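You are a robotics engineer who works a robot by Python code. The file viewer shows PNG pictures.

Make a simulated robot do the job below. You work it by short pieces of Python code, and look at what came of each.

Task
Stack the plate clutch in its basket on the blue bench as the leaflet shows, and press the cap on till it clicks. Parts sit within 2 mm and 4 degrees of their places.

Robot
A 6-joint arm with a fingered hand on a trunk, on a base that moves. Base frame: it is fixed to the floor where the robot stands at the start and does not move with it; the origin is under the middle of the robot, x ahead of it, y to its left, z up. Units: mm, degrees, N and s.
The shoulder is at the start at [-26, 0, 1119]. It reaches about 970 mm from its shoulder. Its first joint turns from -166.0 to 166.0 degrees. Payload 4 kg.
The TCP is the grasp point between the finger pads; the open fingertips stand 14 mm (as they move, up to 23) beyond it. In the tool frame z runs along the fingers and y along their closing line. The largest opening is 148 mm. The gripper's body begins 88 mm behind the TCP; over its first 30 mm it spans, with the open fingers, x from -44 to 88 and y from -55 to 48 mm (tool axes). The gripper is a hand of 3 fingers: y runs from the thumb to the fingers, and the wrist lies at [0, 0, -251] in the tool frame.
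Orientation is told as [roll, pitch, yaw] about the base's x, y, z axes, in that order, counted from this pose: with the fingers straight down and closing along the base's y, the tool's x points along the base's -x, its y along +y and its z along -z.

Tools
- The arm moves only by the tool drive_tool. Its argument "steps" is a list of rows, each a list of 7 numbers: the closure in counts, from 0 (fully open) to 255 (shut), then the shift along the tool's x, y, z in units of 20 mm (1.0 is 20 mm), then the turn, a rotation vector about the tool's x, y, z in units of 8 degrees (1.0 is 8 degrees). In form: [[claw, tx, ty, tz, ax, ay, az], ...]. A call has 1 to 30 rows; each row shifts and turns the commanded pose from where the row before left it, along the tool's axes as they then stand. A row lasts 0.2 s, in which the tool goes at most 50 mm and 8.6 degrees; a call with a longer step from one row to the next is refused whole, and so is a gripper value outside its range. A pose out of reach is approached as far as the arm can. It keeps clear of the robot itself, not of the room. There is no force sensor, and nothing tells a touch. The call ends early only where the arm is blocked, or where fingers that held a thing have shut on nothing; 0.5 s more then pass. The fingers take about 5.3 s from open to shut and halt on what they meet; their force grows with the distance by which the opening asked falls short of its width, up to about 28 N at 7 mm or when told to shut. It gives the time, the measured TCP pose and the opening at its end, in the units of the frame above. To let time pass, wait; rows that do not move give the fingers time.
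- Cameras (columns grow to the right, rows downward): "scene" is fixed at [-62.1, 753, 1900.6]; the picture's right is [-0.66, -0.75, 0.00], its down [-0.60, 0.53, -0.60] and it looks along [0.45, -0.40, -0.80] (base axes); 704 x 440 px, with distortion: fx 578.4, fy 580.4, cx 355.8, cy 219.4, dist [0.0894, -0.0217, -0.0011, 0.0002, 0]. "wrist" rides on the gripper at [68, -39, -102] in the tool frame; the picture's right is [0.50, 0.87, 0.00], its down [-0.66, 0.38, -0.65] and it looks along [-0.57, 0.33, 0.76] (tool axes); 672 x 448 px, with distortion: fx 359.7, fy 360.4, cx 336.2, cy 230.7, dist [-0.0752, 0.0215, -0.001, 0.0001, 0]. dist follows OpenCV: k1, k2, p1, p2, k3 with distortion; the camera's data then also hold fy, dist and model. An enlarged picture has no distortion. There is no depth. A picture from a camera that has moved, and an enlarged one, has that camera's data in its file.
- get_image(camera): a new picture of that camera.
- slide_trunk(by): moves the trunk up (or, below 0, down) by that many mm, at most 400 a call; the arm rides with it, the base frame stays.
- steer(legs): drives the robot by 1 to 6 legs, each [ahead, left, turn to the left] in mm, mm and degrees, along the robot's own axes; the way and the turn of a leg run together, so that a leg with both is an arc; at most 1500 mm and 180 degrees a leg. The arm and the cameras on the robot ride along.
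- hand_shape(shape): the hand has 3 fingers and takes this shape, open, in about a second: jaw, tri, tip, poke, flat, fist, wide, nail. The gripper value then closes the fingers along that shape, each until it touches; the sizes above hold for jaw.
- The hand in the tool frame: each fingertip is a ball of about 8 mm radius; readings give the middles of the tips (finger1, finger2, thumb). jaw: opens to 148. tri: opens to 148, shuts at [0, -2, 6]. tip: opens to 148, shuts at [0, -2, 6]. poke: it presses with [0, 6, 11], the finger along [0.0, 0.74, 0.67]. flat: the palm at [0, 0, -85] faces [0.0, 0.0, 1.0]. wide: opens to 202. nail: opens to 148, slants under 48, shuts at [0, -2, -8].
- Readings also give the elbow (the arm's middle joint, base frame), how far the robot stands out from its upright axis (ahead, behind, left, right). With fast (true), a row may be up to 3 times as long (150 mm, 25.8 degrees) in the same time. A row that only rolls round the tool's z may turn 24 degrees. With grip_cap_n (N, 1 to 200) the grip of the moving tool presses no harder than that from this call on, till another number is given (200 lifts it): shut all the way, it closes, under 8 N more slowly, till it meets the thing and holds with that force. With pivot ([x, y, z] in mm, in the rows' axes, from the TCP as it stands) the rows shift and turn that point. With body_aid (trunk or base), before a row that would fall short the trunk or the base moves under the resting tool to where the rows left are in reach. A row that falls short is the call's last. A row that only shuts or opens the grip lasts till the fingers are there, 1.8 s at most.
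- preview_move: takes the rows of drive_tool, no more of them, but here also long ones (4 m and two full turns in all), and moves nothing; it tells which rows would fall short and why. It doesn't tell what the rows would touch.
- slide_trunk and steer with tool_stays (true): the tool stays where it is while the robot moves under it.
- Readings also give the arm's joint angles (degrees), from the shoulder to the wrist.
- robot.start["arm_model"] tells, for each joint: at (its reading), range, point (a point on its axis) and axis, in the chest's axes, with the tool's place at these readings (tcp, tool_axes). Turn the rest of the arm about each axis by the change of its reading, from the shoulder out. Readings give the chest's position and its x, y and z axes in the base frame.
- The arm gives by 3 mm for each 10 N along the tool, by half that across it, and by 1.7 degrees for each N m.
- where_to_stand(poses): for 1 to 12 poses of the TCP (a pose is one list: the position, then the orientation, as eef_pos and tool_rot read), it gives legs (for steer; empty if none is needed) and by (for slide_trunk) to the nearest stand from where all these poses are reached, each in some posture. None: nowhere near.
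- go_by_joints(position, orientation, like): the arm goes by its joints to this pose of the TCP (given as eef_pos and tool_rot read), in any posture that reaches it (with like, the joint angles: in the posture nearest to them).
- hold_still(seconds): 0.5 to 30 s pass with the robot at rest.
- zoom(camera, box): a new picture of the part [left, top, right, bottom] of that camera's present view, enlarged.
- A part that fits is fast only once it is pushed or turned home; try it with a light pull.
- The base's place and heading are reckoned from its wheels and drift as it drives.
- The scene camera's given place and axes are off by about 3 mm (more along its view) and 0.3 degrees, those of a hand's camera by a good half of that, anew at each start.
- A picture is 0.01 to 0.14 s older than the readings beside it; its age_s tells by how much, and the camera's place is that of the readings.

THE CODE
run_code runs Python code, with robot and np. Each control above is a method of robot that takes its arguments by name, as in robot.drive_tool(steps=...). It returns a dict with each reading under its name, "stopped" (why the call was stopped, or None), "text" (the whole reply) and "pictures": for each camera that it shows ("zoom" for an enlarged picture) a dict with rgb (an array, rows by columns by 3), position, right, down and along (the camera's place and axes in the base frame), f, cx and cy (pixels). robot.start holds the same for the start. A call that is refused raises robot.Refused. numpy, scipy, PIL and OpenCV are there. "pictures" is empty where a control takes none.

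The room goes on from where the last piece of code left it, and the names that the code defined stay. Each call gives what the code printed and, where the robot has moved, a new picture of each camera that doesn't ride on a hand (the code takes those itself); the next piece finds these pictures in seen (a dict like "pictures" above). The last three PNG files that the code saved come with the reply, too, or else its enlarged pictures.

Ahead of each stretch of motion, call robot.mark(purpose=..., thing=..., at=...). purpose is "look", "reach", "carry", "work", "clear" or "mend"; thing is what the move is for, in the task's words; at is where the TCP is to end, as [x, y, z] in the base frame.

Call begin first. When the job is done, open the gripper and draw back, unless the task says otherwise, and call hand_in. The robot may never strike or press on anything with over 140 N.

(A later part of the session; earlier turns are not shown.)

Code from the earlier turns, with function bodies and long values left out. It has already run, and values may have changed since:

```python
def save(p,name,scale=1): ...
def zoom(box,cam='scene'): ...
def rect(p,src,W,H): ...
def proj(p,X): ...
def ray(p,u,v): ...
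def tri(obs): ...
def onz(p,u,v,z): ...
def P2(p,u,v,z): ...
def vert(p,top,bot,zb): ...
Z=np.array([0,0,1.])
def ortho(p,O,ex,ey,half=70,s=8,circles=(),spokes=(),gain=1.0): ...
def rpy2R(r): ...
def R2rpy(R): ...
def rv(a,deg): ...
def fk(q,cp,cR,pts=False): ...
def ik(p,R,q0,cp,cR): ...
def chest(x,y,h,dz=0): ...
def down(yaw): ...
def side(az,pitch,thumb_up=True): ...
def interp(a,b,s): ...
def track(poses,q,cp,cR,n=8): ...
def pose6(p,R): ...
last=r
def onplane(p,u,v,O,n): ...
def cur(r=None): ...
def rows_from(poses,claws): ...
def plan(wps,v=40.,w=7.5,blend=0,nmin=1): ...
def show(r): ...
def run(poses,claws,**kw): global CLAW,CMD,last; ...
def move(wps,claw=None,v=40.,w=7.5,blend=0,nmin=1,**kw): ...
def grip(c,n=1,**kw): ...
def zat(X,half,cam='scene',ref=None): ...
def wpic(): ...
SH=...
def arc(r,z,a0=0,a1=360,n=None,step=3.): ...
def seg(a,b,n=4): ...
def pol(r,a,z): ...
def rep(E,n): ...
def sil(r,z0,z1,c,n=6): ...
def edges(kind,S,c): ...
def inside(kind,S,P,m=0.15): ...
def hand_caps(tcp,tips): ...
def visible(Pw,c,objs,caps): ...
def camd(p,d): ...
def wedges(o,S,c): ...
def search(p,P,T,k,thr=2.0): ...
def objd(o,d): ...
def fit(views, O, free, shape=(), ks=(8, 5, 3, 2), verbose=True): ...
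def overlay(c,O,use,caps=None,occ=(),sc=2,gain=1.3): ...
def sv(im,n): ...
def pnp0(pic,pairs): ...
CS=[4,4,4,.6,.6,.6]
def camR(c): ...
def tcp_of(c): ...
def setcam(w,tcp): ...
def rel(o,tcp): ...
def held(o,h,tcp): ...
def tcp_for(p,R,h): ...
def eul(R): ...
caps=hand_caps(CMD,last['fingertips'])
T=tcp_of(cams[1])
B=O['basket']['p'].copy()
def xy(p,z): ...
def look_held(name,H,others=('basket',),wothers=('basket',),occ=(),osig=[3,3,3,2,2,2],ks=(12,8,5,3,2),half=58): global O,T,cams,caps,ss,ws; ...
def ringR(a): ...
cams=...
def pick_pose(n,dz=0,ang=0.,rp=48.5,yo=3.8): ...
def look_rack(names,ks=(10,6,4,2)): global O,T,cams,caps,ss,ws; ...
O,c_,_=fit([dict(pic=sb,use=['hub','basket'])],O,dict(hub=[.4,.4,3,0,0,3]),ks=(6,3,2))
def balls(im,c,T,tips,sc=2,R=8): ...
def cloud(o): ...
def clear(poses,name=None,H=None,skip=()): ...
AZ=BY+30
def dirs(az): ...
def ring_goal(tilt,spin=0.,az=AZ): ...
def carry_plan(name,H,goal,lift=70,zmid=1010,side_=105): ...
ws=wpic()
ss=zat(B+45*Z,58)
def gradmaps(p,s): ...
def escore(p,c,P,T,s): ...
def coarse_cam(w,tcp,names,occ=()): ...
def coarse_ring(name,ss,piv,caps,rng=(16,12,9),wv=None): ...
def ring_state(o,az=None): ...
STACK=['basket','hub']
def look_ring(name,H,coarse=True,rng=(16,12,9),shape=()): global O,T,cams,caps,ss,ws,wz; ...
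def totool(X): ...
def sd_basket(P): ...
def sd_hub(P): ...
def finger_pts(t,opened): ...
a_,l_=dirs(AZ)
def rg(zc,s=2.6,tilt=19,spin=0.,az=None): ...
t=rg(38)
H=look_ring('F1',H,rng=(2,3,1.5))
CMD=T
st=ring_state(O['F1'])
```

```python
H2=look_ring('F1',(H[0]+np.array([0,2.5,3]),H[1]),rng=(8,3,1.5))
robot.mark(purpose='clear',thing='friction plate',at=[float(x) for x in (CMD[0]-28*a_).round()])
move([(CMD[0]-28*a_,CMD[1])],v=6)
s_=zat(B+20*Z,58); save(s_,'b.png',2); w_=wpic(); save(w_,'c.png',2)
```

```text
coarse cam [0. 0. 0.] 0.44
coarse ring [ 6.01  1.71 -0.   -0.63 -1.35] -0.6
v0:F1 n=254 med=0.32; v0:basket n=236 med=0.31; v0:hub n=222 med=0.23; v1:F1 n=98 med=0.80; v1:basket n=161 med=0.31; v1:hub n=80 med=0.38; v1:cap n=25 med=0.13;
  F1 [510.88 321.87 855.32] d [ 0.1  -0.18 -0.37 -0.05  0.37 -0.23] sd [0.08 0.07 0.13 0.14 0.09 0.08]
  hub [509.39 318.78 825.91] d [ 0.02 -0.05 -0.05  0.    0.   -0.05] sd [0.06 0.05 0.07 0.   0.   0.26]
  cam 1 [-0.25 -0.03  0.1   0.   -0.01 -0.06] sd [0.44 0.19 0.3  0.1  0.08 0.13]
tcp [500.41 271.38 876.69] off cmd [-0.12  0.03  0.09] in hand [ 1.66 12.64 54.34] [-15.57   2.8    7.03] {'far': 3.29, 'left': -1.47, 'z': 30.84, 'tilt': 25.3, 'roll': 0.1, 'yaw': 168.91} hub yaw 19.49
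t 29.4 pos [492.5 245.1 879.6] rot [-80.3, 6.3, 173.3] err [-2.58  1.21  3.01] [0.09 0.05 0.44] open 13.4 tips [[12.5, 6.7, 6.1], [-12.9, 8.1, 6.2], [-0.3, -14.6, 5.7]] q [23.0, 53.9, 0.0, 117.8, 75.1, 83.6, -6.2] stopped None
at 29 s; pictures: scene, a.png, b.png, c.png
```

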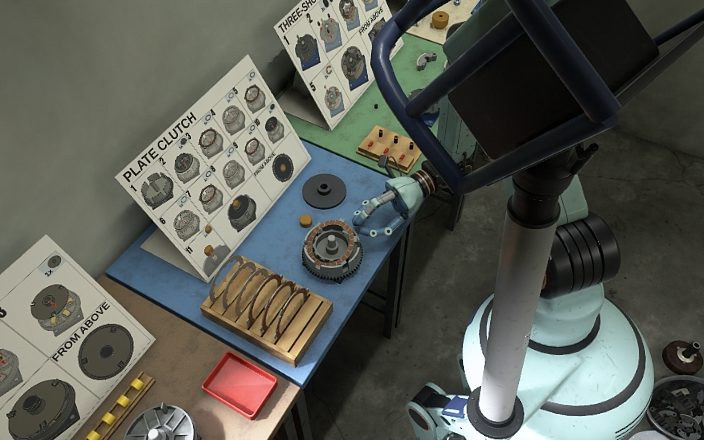

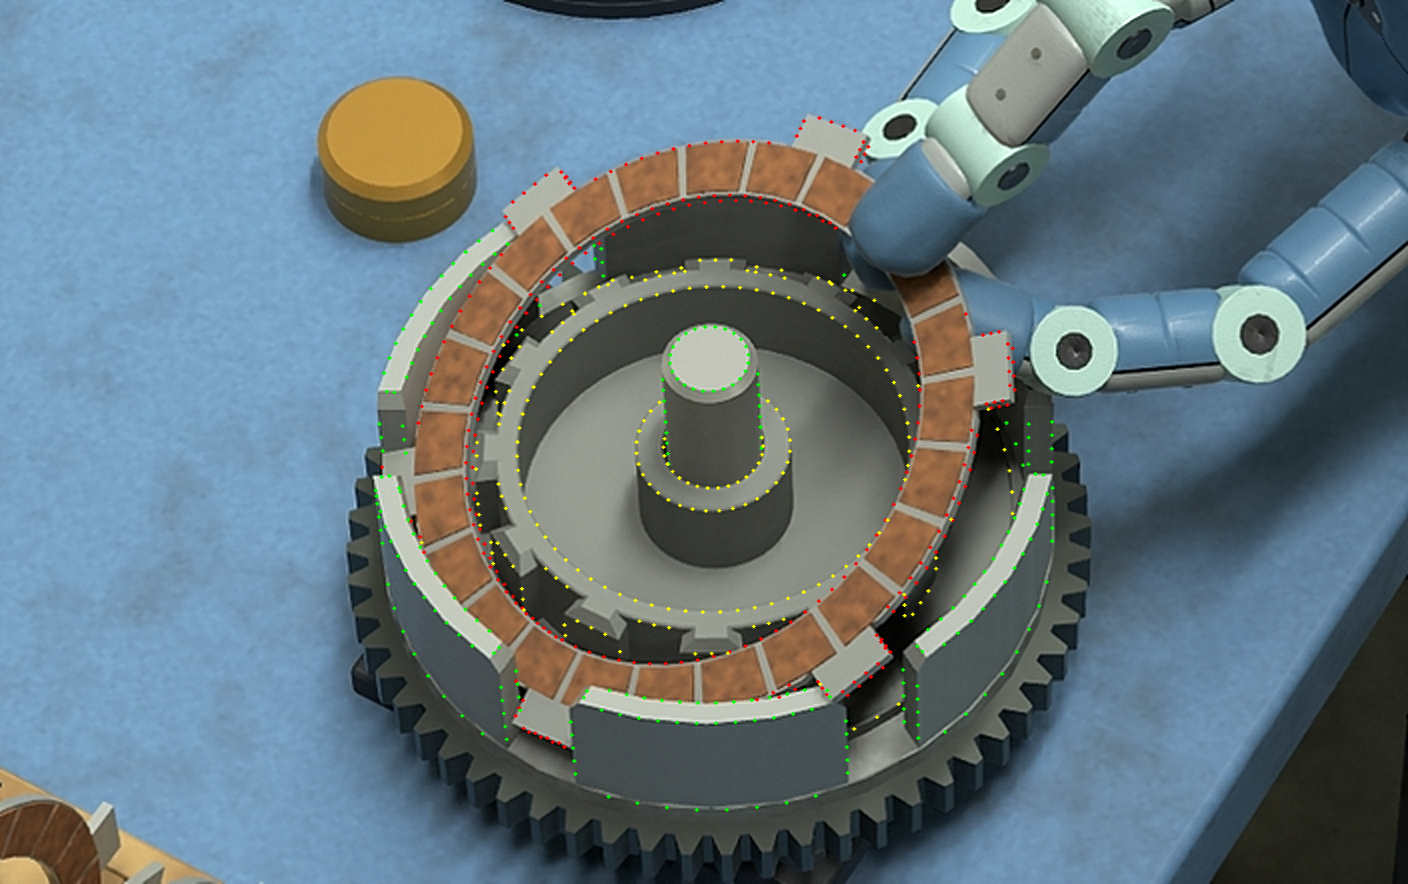

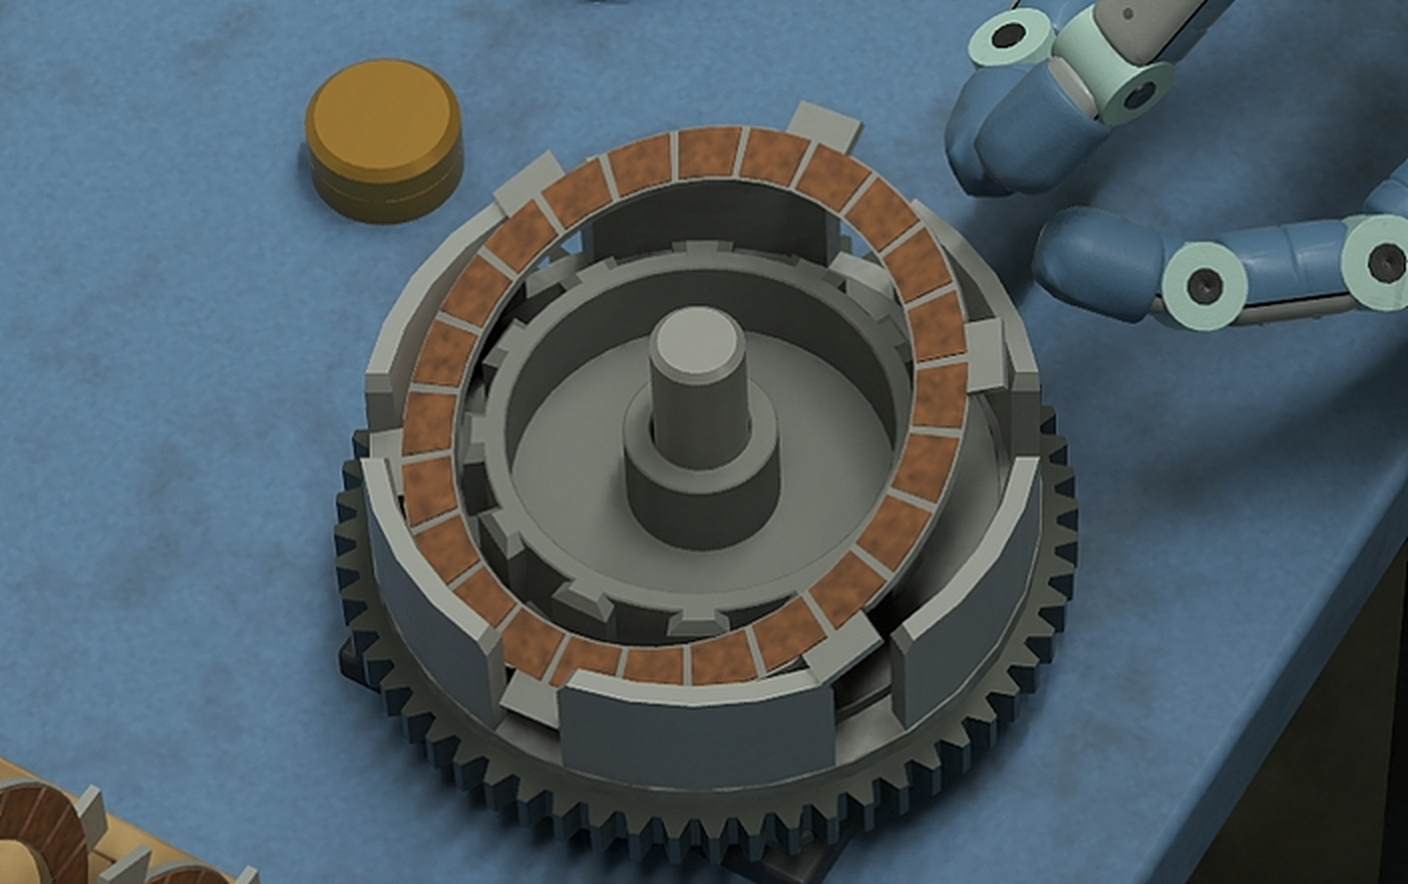

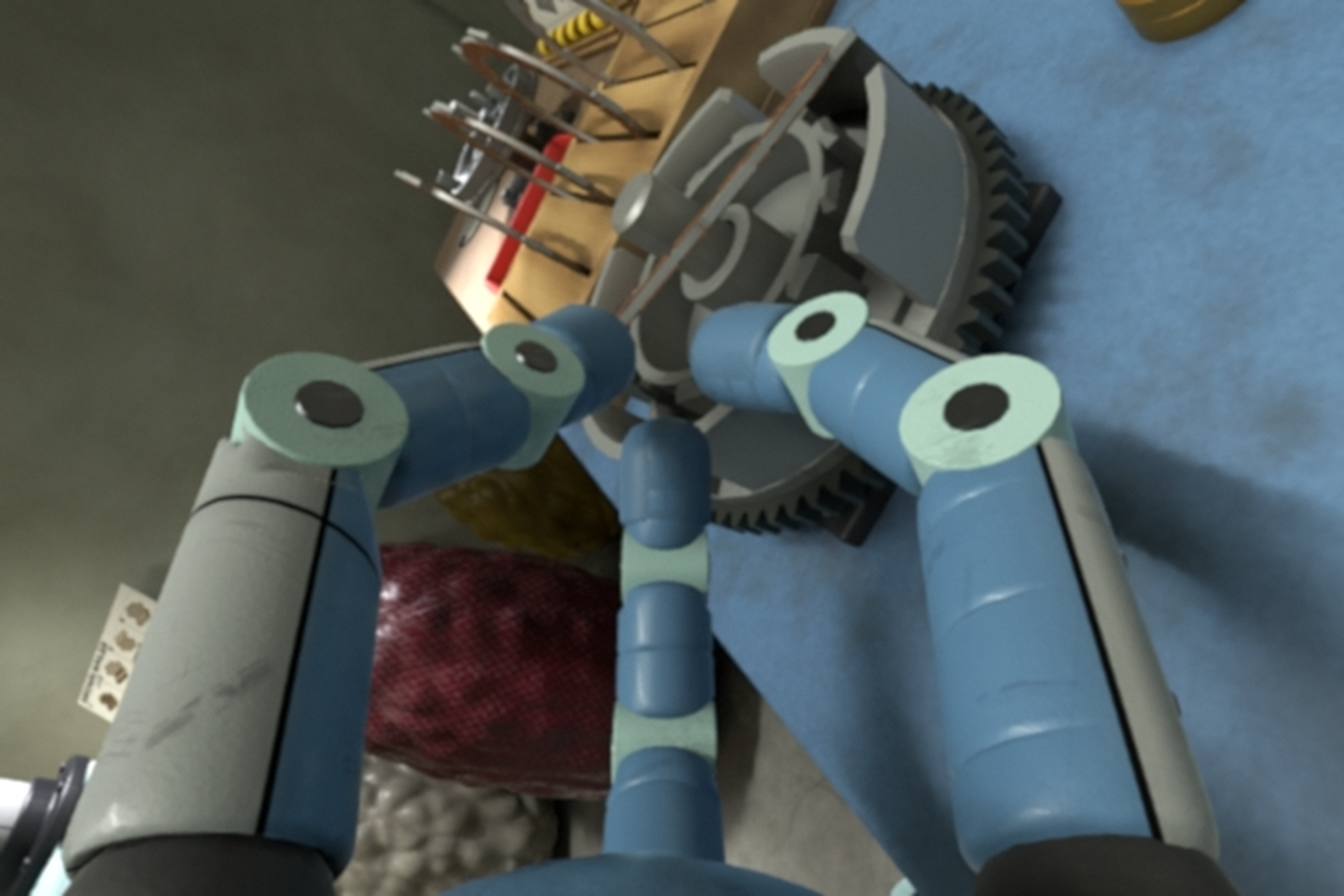

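```python
def tip_pose(al,z,pitch=35,az=None,lat=0.):
    az=AZ if az is None else az; R=side(az,pitch); a,l=dirs(az); return B+al*a+lat*l+z*Z-R@np.array([0,7.4,6]),R
t=tip_pose(-47,38)
robot.mark(purpose='work',thing='friction plate',at=[float(x) for x in t[0].round()])
poses=plan([tip_pose(-66,66,26),tip_pose(-42,68),],v=14,w=7,blend=.5); clear(poses)
run(poses,[232]*(len(poses)-1))
move([tip_pose(-43,54),t],v=8,blend=.5)
s_=zat(B+20*Z,58); save(s_,'b.png',2); w_=wpic(); save(w_,'c.png',2)
```

```text
7 999/6basket 999/9basket 999/10F1 999/9F1 999/3F1 999/1F1 999/1F1
t 31.3 pos [497.7 278.5 906.6] rot [-55.1, 0.3, 169.4] err [-2.8   1.43  4.61] [ 0.04 -0.31  0.61] open 13.4 tips [[12.5, 6.7, 6.1], [-12.9, 8.1, 6.2], [-0.3, -14.6, 5.7]] q [13.2, 32.0, 0.0, 130.3, 81.4, 58.0, 11.5] stopped None
t 32.7 pos [497.6 274.3 876. ] rot [-55.2, 0.3, 169.4] err [-1.93  2.13  4.01] [ 0.14 -0.33  0.61] open 13.5 tips [[12.5, 6.7, 6.1], [-12.9, 8.1, 6.2], [-0.3, -14.6, 5.7]] q [13.8, 37.1, 0.0, 128.8, 83.1, 57.7, 7.1] stopped None
at 33 s; pictures: scene, b.png, c.png
```

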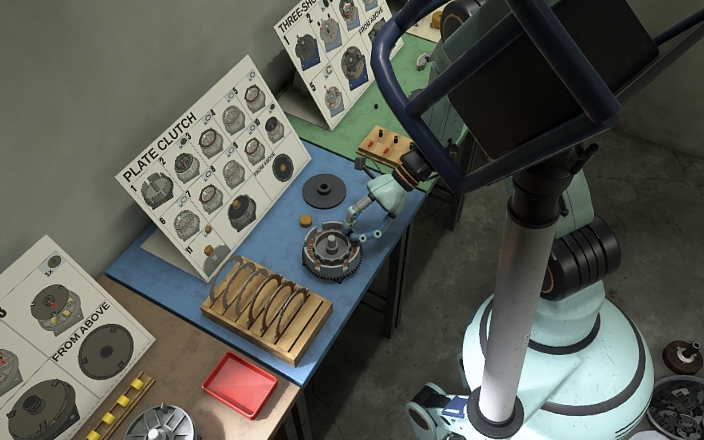

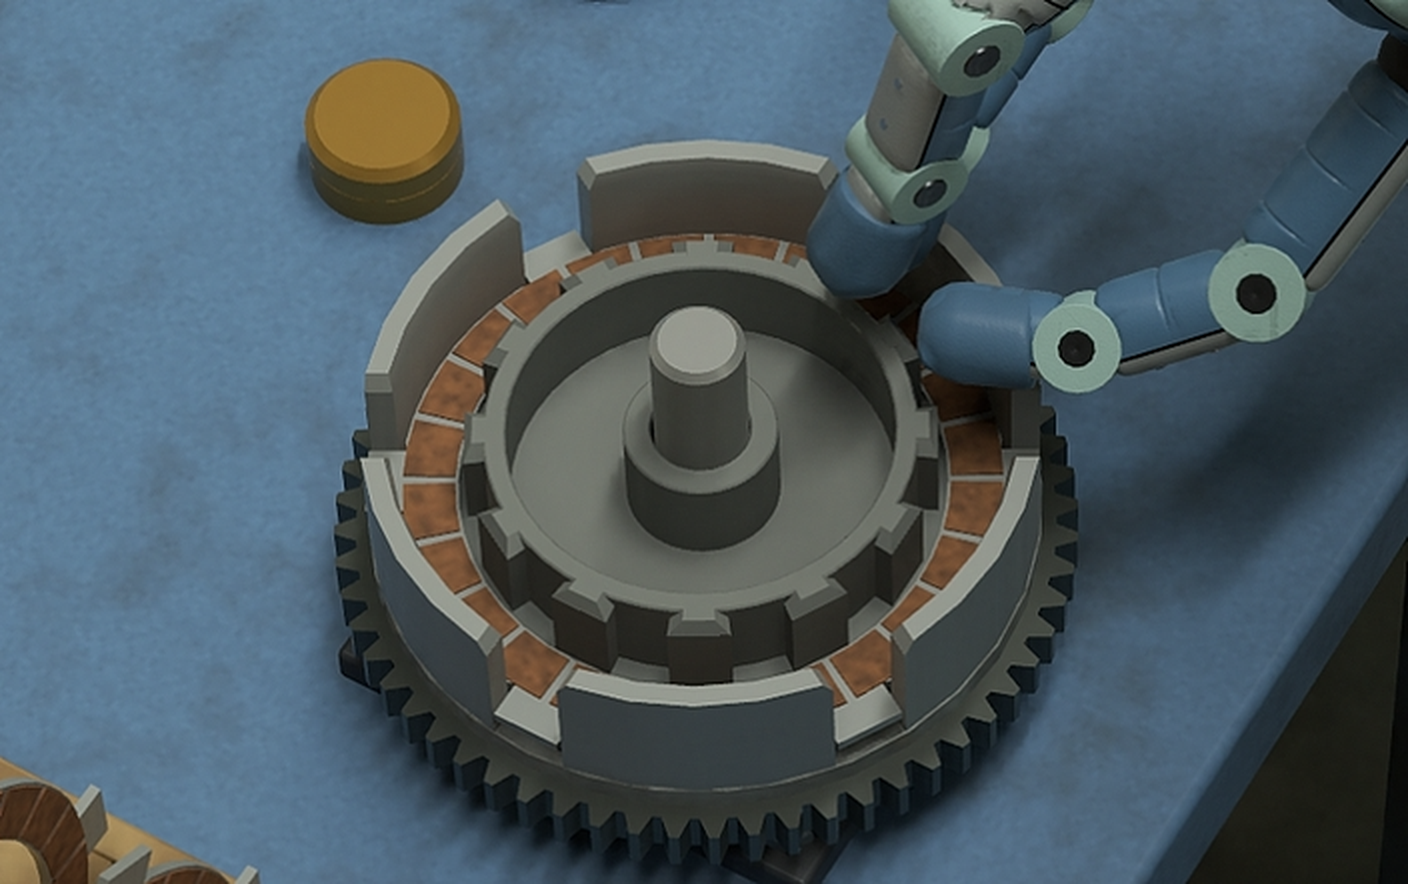

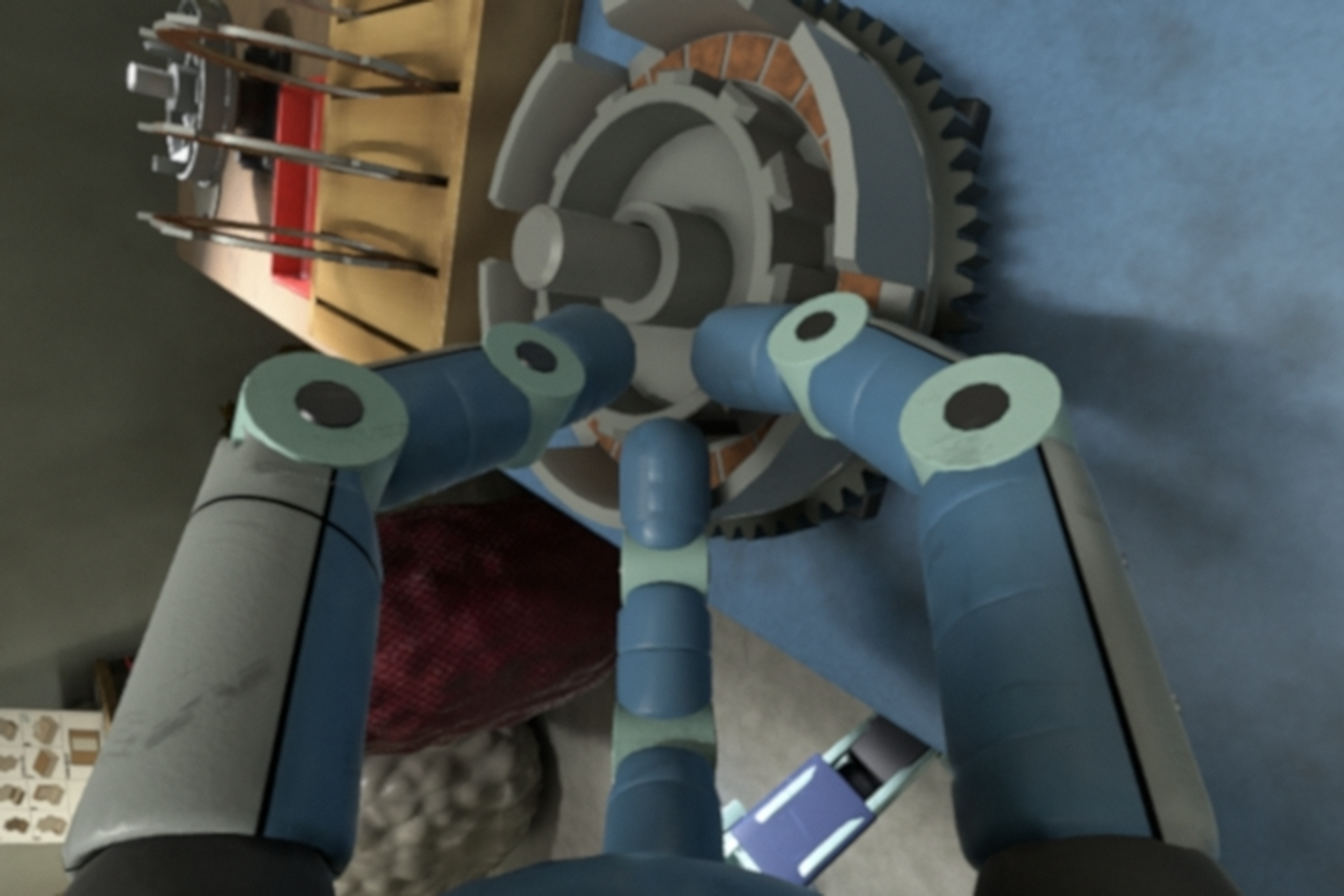

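```python
def look_seated(name,z0,R):
    global O,T,cams,caps,ws,ss
    ws=wpic(); O[name]=dict(O[name],p=B+z0*Z,R=R); T=coarse_cam(ws,CMD,['basket','hub']); ss=zat(B+20*Z,58); caps=hand_caps(T,last['fingertips'])
    vs=[dict(pic=ss,use=[name,'basket','hub'],caps=caps),dict(pic=setcam(ws,T),use=[name,'basket','hub'],caps=caps,sig=CS)]
    O,cams,S=fit(vs,O,{name:[1.5,1.5,2,2,2,3],'hub':[.2,.2,.2,0,0,2]},ks=(7,5,3,2))
    T=tcp_of(cams[1]); print('off cmd',T[0]-CMD[0],{k:float(v) for k,v in ring_state(O[name]).items()},'hub yaw',eul(O['hub']['R'])[2].round(2))
    sv(overlay(cams[0],O,[name],caps,['basket','hub']),'c.png')
look_seated('F1',6,ring_goal(0)); STACK.append('F1'); CMD=T
for n in ('S1','S2','S3'): print(n,O[n]['p'],eul(ringR(0).T@O[n]['R']))
for i,n in enumerate(('S1','S2','S3')): O[n]=dict(O[n],p=np.array([522.1,520.15,857.3])+32*i*np.array(pol(1,18.75,0)),R=rv(Z,-.1)@ringR(-7.6))
def to_rack(n,ang,claw):
    pp_=pick_pose(n,30,ang); robot.mark(purpose='reach',thing='steel plate' if n[0]=='S' else 'friction plate',at=[float(x) for x in pick_pose(n,0,ang)[0].round()])
    m1=interp(CMD,pp_,.15); m2=interp(CMD,pp_,.55); m3=interp(CMD,pp_,.93)
    poses=plan([(xy(CMD[0],925),m1[1]),(xy(m2[0],975),m2[1]),(xy(pp_[0],968),m3[1]),pp_],w=8.3,blend=1.); clear(poses)
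    run(poses,[claw]*(len(poses)-1))
to_rack('S1',-7.4,226)
look_rack(['S1','S2','S3','F4','F3'])
```

```text
coarse cam [0. 0. 0.] 0.46
v0:F1 n=140 med=0.25; v0:basket n=275 med=0.28; v0:hub n=252 med=0.20; v1:F1 n=70 med=0.33; v1:basket n=169 med=0.30; v1:hub n=132 med=0.40;
  F1 [509.25 318.95 830.99] d [ 0.46  0.02  0.51 -0.01 -0.14  0.11] sd [0.08 0.07 0.14 0.17 0.14 0.11]
  hub [509.36 318.85 825.8 ] d [-0.03  0.07 -0.11  0.    0.   -0.04] sd [0.05 0.05 0.08 0.   0.   0.14]
  cam 1 [ 0.2  -0.47 -0.33  0.21 -0.34  0.3 ] sd [0.34 0.22 0.36 0.12 0.13 0.1 ]
off cmd [ 0.35 -0.44 -0.39] {'far': 0.11, 'left': -0.45, 'z': 6.51, 'tilt': -0.02, 'roll': 0.14, 'yaw': 168.9} hub yaw 19.45
S1 [522.21 520.19 856.16] [-0.57 -0.21 -7.79]
S2 [552.65 530.5  857.5 ] [ 0.11 -0.04 -7.59]
S3 [583.18 540.85 857.5 ] [ 0.1  -0.03 -7.62]
18 999/0basket 999/11basket 999/29basket 999/37basket 999/39basket 999/41basket 999/49basket 999/61basket 999/73basket 999/68F4 999/57F4 999/49F4 999/43F4 999/41F4 999/39S1 999/32S1 999/22S1 999/15S1
t 36.7 pos [519.7 531.1 944.5] rot [-0.1, -7.4, -70.7] err [-3.72  3.09  3.15] [-0.04  0.11  0.54] open 17.2 tips [[14.2, 7.2, 6.0], [-14.0, 8.4, 5.8], [0.2, -17.2, 5.9]] q [-45.5, 35.6, 0.0, 86.7, -14.6, 56.6, 35.0] stopped None
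v0:S1 n=108 med=0.17; v0:S2 n=23 med=0.09; v0:F4 n=192 med=0.46; v0:F3 n=180 med=0.39; v0:rack n=43 med=0.20; v1:S1 n=104 med=0.21; v1:S2 n=78 med=0.24; v1:S3 n=102 med=0.33; v1:F4 n=85 med=0.21; v1:F3 n=128 med=0.41; v1:rack n=62 med=0.27;
  S1 [521.84 520.18 857.87] d [-0.26  0.03  0.57 -0.03  0.01 -0.16] sd [0.36 0.16 0.7  0.23 0.2  0.15]
  S2 [552.63 530.56 857.36] d [ 0.22  0.13  0.06  0.07 -0.02 -0.03] sd [0.43 0.19 0.89 0.33 0.38 0.19]
  S3 [582.85 541.   857.98] d [ 0.14  0.27  0.68  0.06  0.03 -0.  ] sd [0.38 0.21 0.58 0.48 0.48 0.22]
  F4 [492.   509.58 859.58] d [-0.16 -0.45  0.87 -0.44 -0.3  -0.25] sd [0.28 0.15 0.51 0.13 0.12 0.07]
  F3 [461.23 499.24 860.12] d [-0.2  -0.34  1.46 -0.46 -0.49 -0.16] sd [0.27 0.15 0.48 0.12 0.12 0.07]
  rack [491.56 510.05 836.49] d [0.45 0.39 1.29 0.   0.   0.  ] sd [0.27 0.13 0.43 0.   0.   0.  ]
  cam 1 [-0.99  3.58  0.9   0.02  0.04  0.1 ] sd [0.41 0.41 0.5  0.12 0.1  0.06]
tcp [522.48 531.74 942.19] [ -0.01  -7.37 -71.14] ring in tool [ 0.18 -4.33 85.  ]
at 37 s; pictures: scene, c.png, a.png, b.png
```

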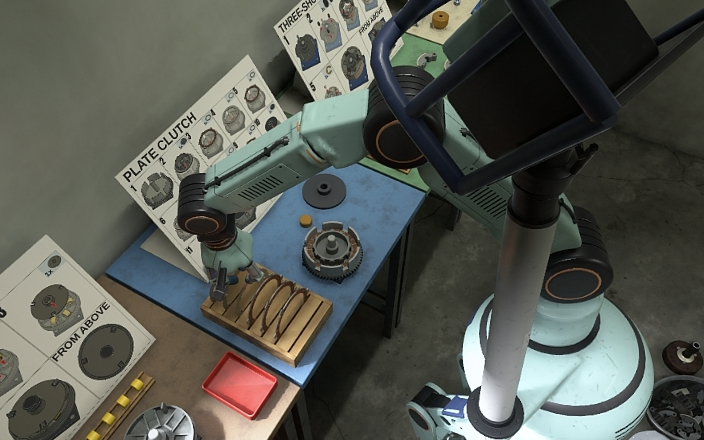

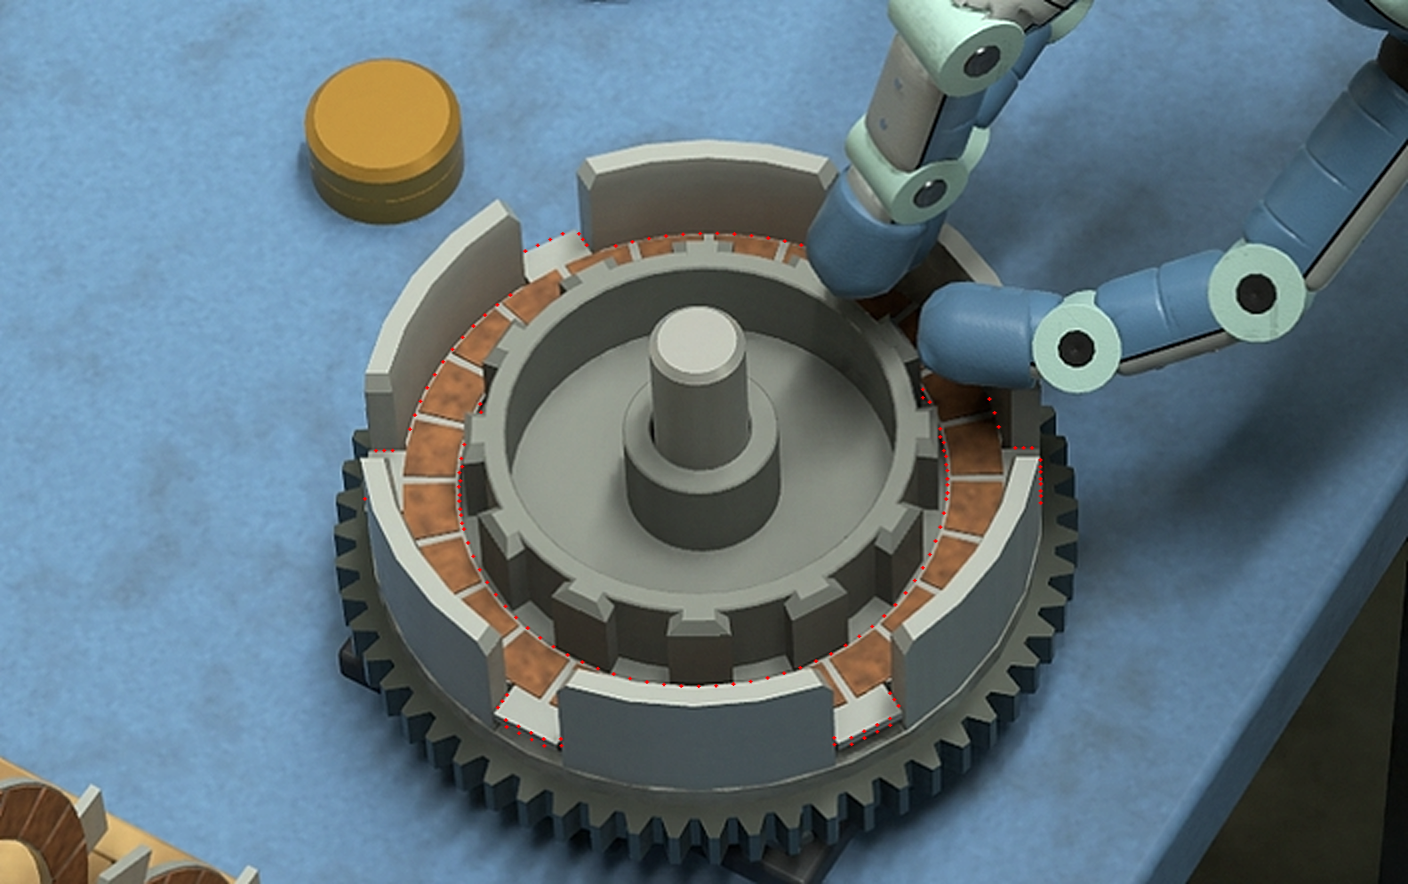

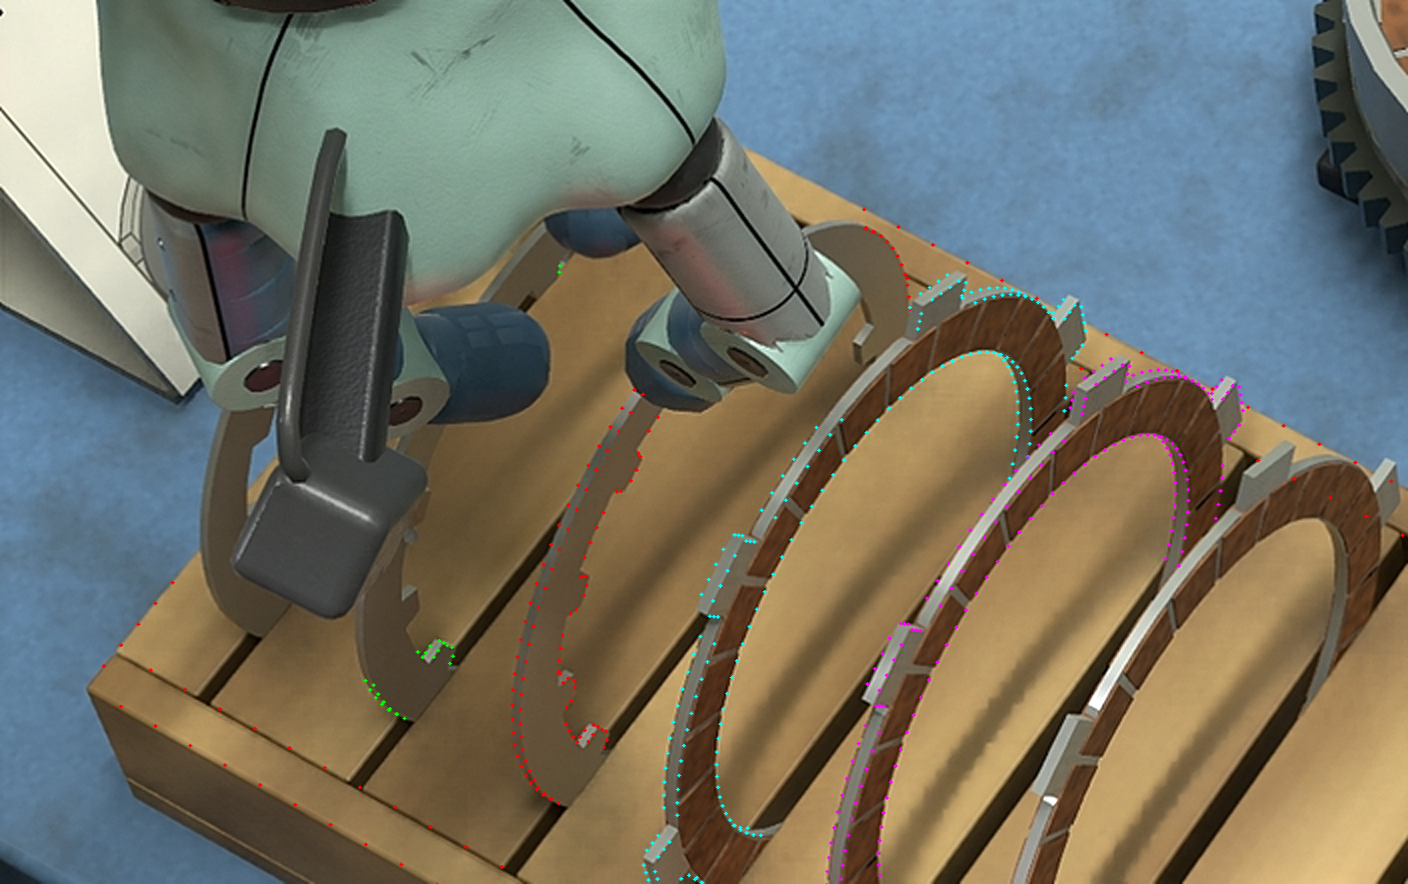

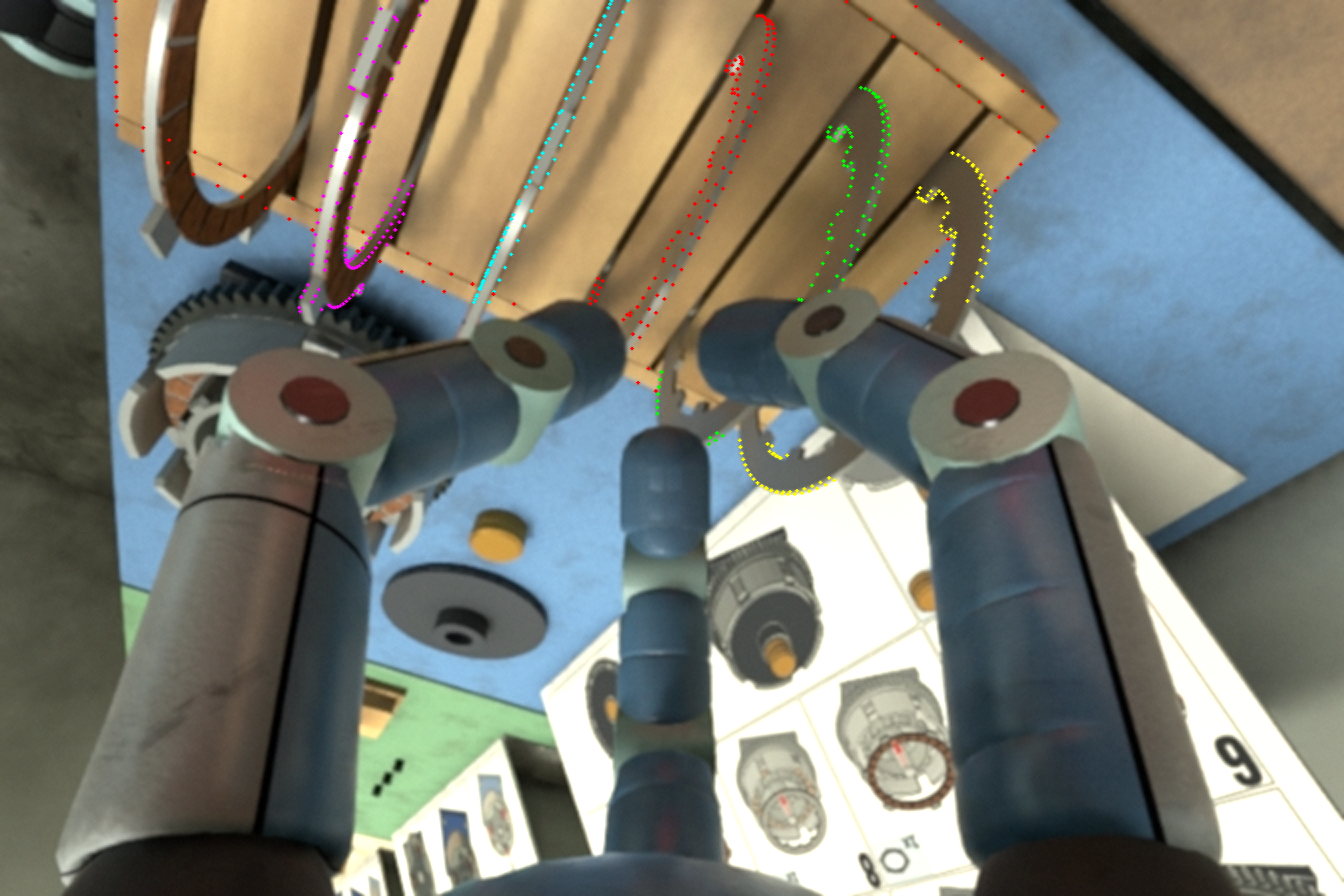

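```python
CMD=T
move([pick_pose('S1',0,-7.4,rp=48.3+17,yo=3.6),pick_pose('S1',0,-7.4,rp=48.3,yo=3.4)],v=14)
grip(255)
look_rack(['S1','S2','S3','F4','F3'],ks=(6,4,2))
CMD=T; H=rel(O['S1'],T)
HY=eul(O['hub']['R'])[2]; AZS=HY+60
goal=tcp_for(B+68*Z+5*a_,ring_goal(8,-15,AZS),H); print(goal)
poses=carry_plan('S1',H,goal,lift=75,zmid=1025,side_=120); clear(poses,'S1',H)
```

```text
t 37.8 pos [519.8 526.6 913.9] rot [-0.2, -7.3, -71.1] err [-2.99 -1.29  2.18] [0.02 0.24 0.12] open 17.2 tips [[14.2, 7.2, 6.0], [-14.0, 8.4, 5.8], [0.2, -17.2, 5.9]] q [-44.8, 37.9, 0.0, 88.2, -15.2, 52.8, 35.6] stopped None
t 39.5 pos [519.6 526.6 914.2] rot [-0.2, -7.3, -71.0] err [-3.19 -1.29  2.48] [0.02 0.24 0.22] open 0.3 tips [[2.9, 4.8, 4.0], [-3.2, 3.1, 3.9], [-0.5, -6.9, 5.9]] q [-44.8, 37.9, 0.0, 88.2, -15.2, 52.8, 35.5] stopped None
v0:S1 n=86 med=0.23; v0:S3 n=27 med=0.08; v0:F4 n=175 med=0.40; v0:F3 n=180 med=0.39; v0:rack n=41 med=0.16; v1:S1 n=75 med=0.57; v1:S2 n=71 med=0.24; v1:S3 n=87 med=0.28; v1:F4 n=63 med=0.39; v1:F3 n=105 med=0.40; v1:rack n=56 med=0.29;
  S1 [522.25 520.75 859.59] d [ 0.41  0.57  1.72 -0.09  0.81 -0.03] sd [0.32 0.15 0.57 0.34 0.25 0.13]
  S2 [552.63 530.58 857.38] d [ 0.01  0.02  0.02 -0.07  0.06 -0.05] sd [0.73 0.24 1.39 0.55 0.52 0.44]
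  S3 [582.85 541.09 858.13] d [ 0.    0.09  0.15 -0.15 -0.16  0.06] sd [0.47 0.19 0.55 0.38 0.38 0.36]
  F4 [491.64 509.76 860.28] d [-0.36  0.18  0.69 -0.06 -0.16 -0.07] sd [0.31 0.16 0.56 0.15 0.12 0.07]
  F3 [461.   499.35 860.65] d [-0.24  0.11  0.53 -0.03 -0.04 -0.01] sd [0.28 0.16 0.5  0.12 0.12 0.07]
  rack [491.55 510.08 836.59] d [-0.01  0.03  0.1   0.    0.    0.  ] sd [0.28 0.12 0.42 0.   0.   0.  ]
  cam 1 [ 0.41 -1.13  0.27  0.16  0.19  0.03] sd [0.39 0.33 0.47 0.11 0.1  0.07]
tcp [522.92 527.07 911.59] [ -0.11  -7.18 -71.2 ] ring in tool [ 0.79 -2.58 52.32]
(array([499.4 , 272.76, 897.87]), array([[ 0.98, -0.03,  0.18],
       [-0.18, -0.15,  0.97],
       [ 0.  , -0.99, -0.15]]))
21 1rack/2F4 1rack/16F4 19rack/37F4 23F4/59F4 21F4/73F4 24F4/90F4 34F4/110F4 41F4/121F4 41F4/123F4 41F4/114basket 44F4/100basket 48F4/87basket 51F3/77basket 54basket/69basket 54basket/64basket 54basket/62basket 55basket/58basket 50basket/47basket 41basket/27basket 34basket/14basket 31basket/8basket
at 40 s; pictures: scene, a.png, b.png
```

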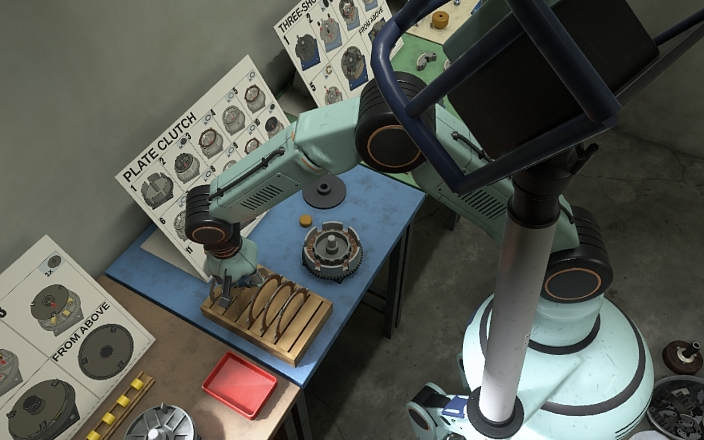

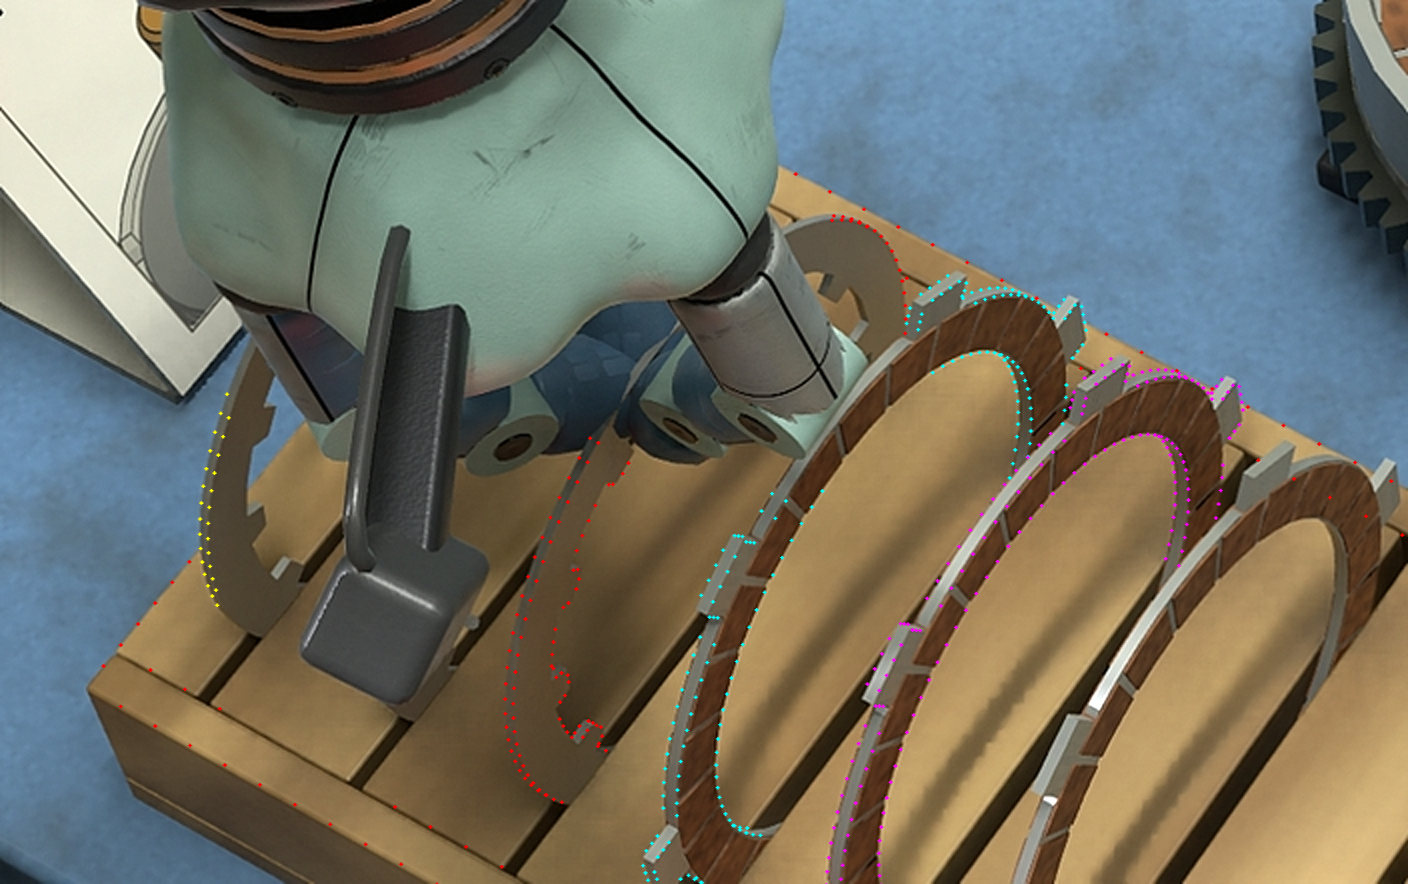

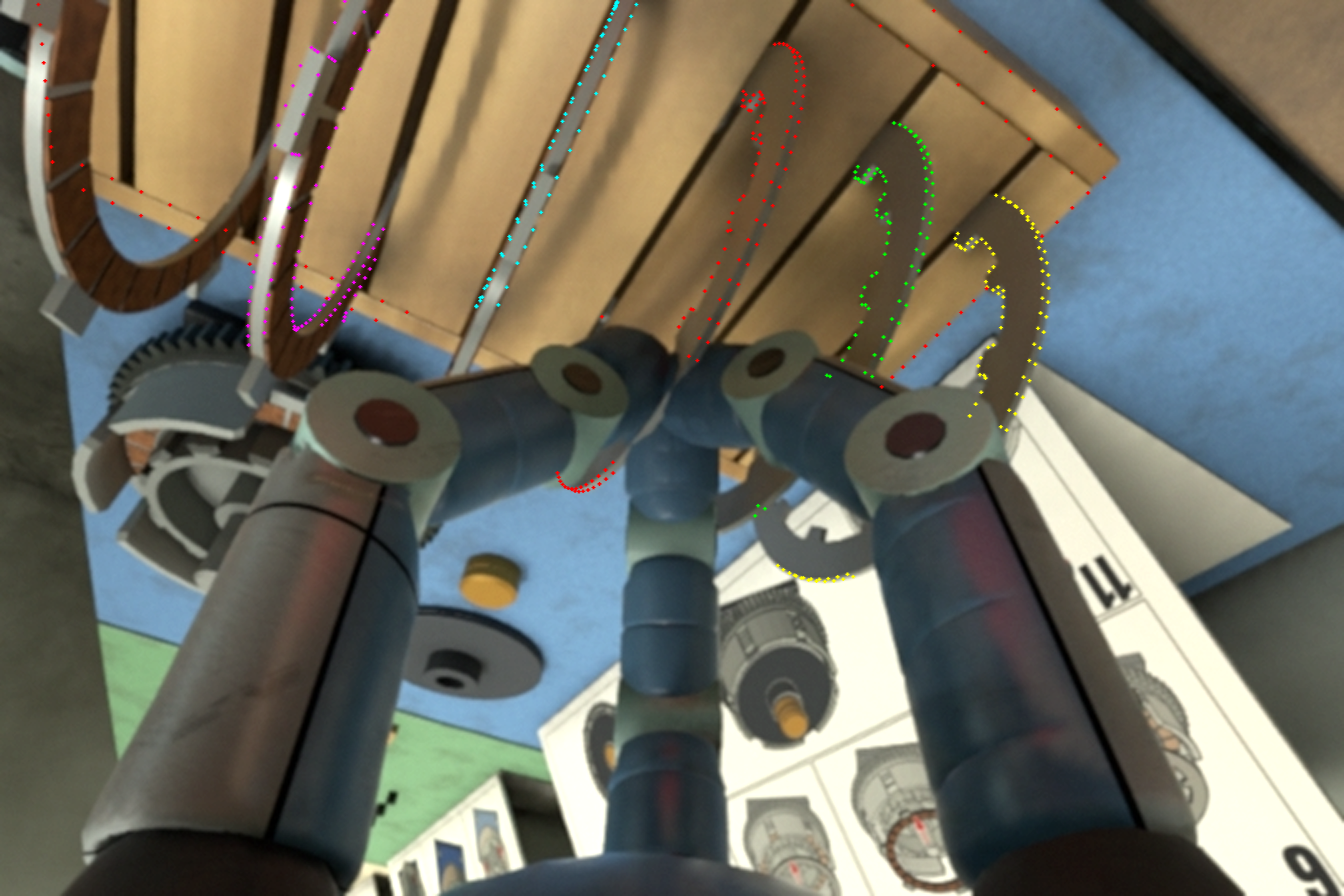

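```python
goal=tcp_for(B+76*Z+5*a_,ring_goal(8,-15,AZS),H)
poses=carry_plan('S1',H,goal,lift=75,zmid=1025,side_=120)
robot.mark(purpose='carry',thing='steel plate',at=[500,272,877])
run(poses,[255]*(len(poses)-1))
H=look_ring('S1',H,rng=(24,12,6))
```

```text
t 44.2 pos [497.4 271.4 909.4] rot [-80.8, 0.0, 169.6] err [-2.   -1.36  3.53] [-0.45  0.18  0.2 ] open 0.3 tips [[-6.1, 6.5, 2.3], [-9.9, -2.7, 4.5], [0.5, -5.7, 5.4]] q [19.7, 49.0, 0.0, 123.2, 81.0, 83.5, 0.1] stopped None
coarse cam [ 0.25 -3.17 -1.38] 0.3
coarse ring [27.87  5.03 -1.27 -2.67 -0.69] -0.11
v0:S1 n=95 med=0.65; v0:basket n=296 med=0.30; v0:hub n=212 med=0.23; v1:S1 n=76 med=1.07; v1:basket n=170 med=0.30; v1:hub n=143 med=0.46; v1:cap n=20 med=0.22;
  S1 [510.72 313.36 878.57] d [-0.27  0.17  0.28 -0.8   0.2  -0.16] sd [0.15 0.11 0.19 0.2  0.19 0.19]
  hub [509.36 318.86 825.8 ] d [ 0.    0.02 -0.01  0.    0.   -0.  ] sd [0.05 0.05 0.07 0.   0.   0.14]
  cam 1 [-0.54  1.1   1.43 -0.57  0.13 -0.26] sd [0.41 0.26 0.37 0.12 0.1  0.11]
tcp [499.48 270.39 904.97] off cmd [ 0.07 -2.37 -0.91] in hand [ 2.92 18.89 48.01] [-28.72  14.9   -4.95] {'far': -5.09, 'left': -2.98, 'z': 54.08, 'tilt': 37.02, 'roll': -2.31, 'yaw': 152.8} hub yaw 19.45
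at 44 s; pictures: scene, a.png, b.png
```

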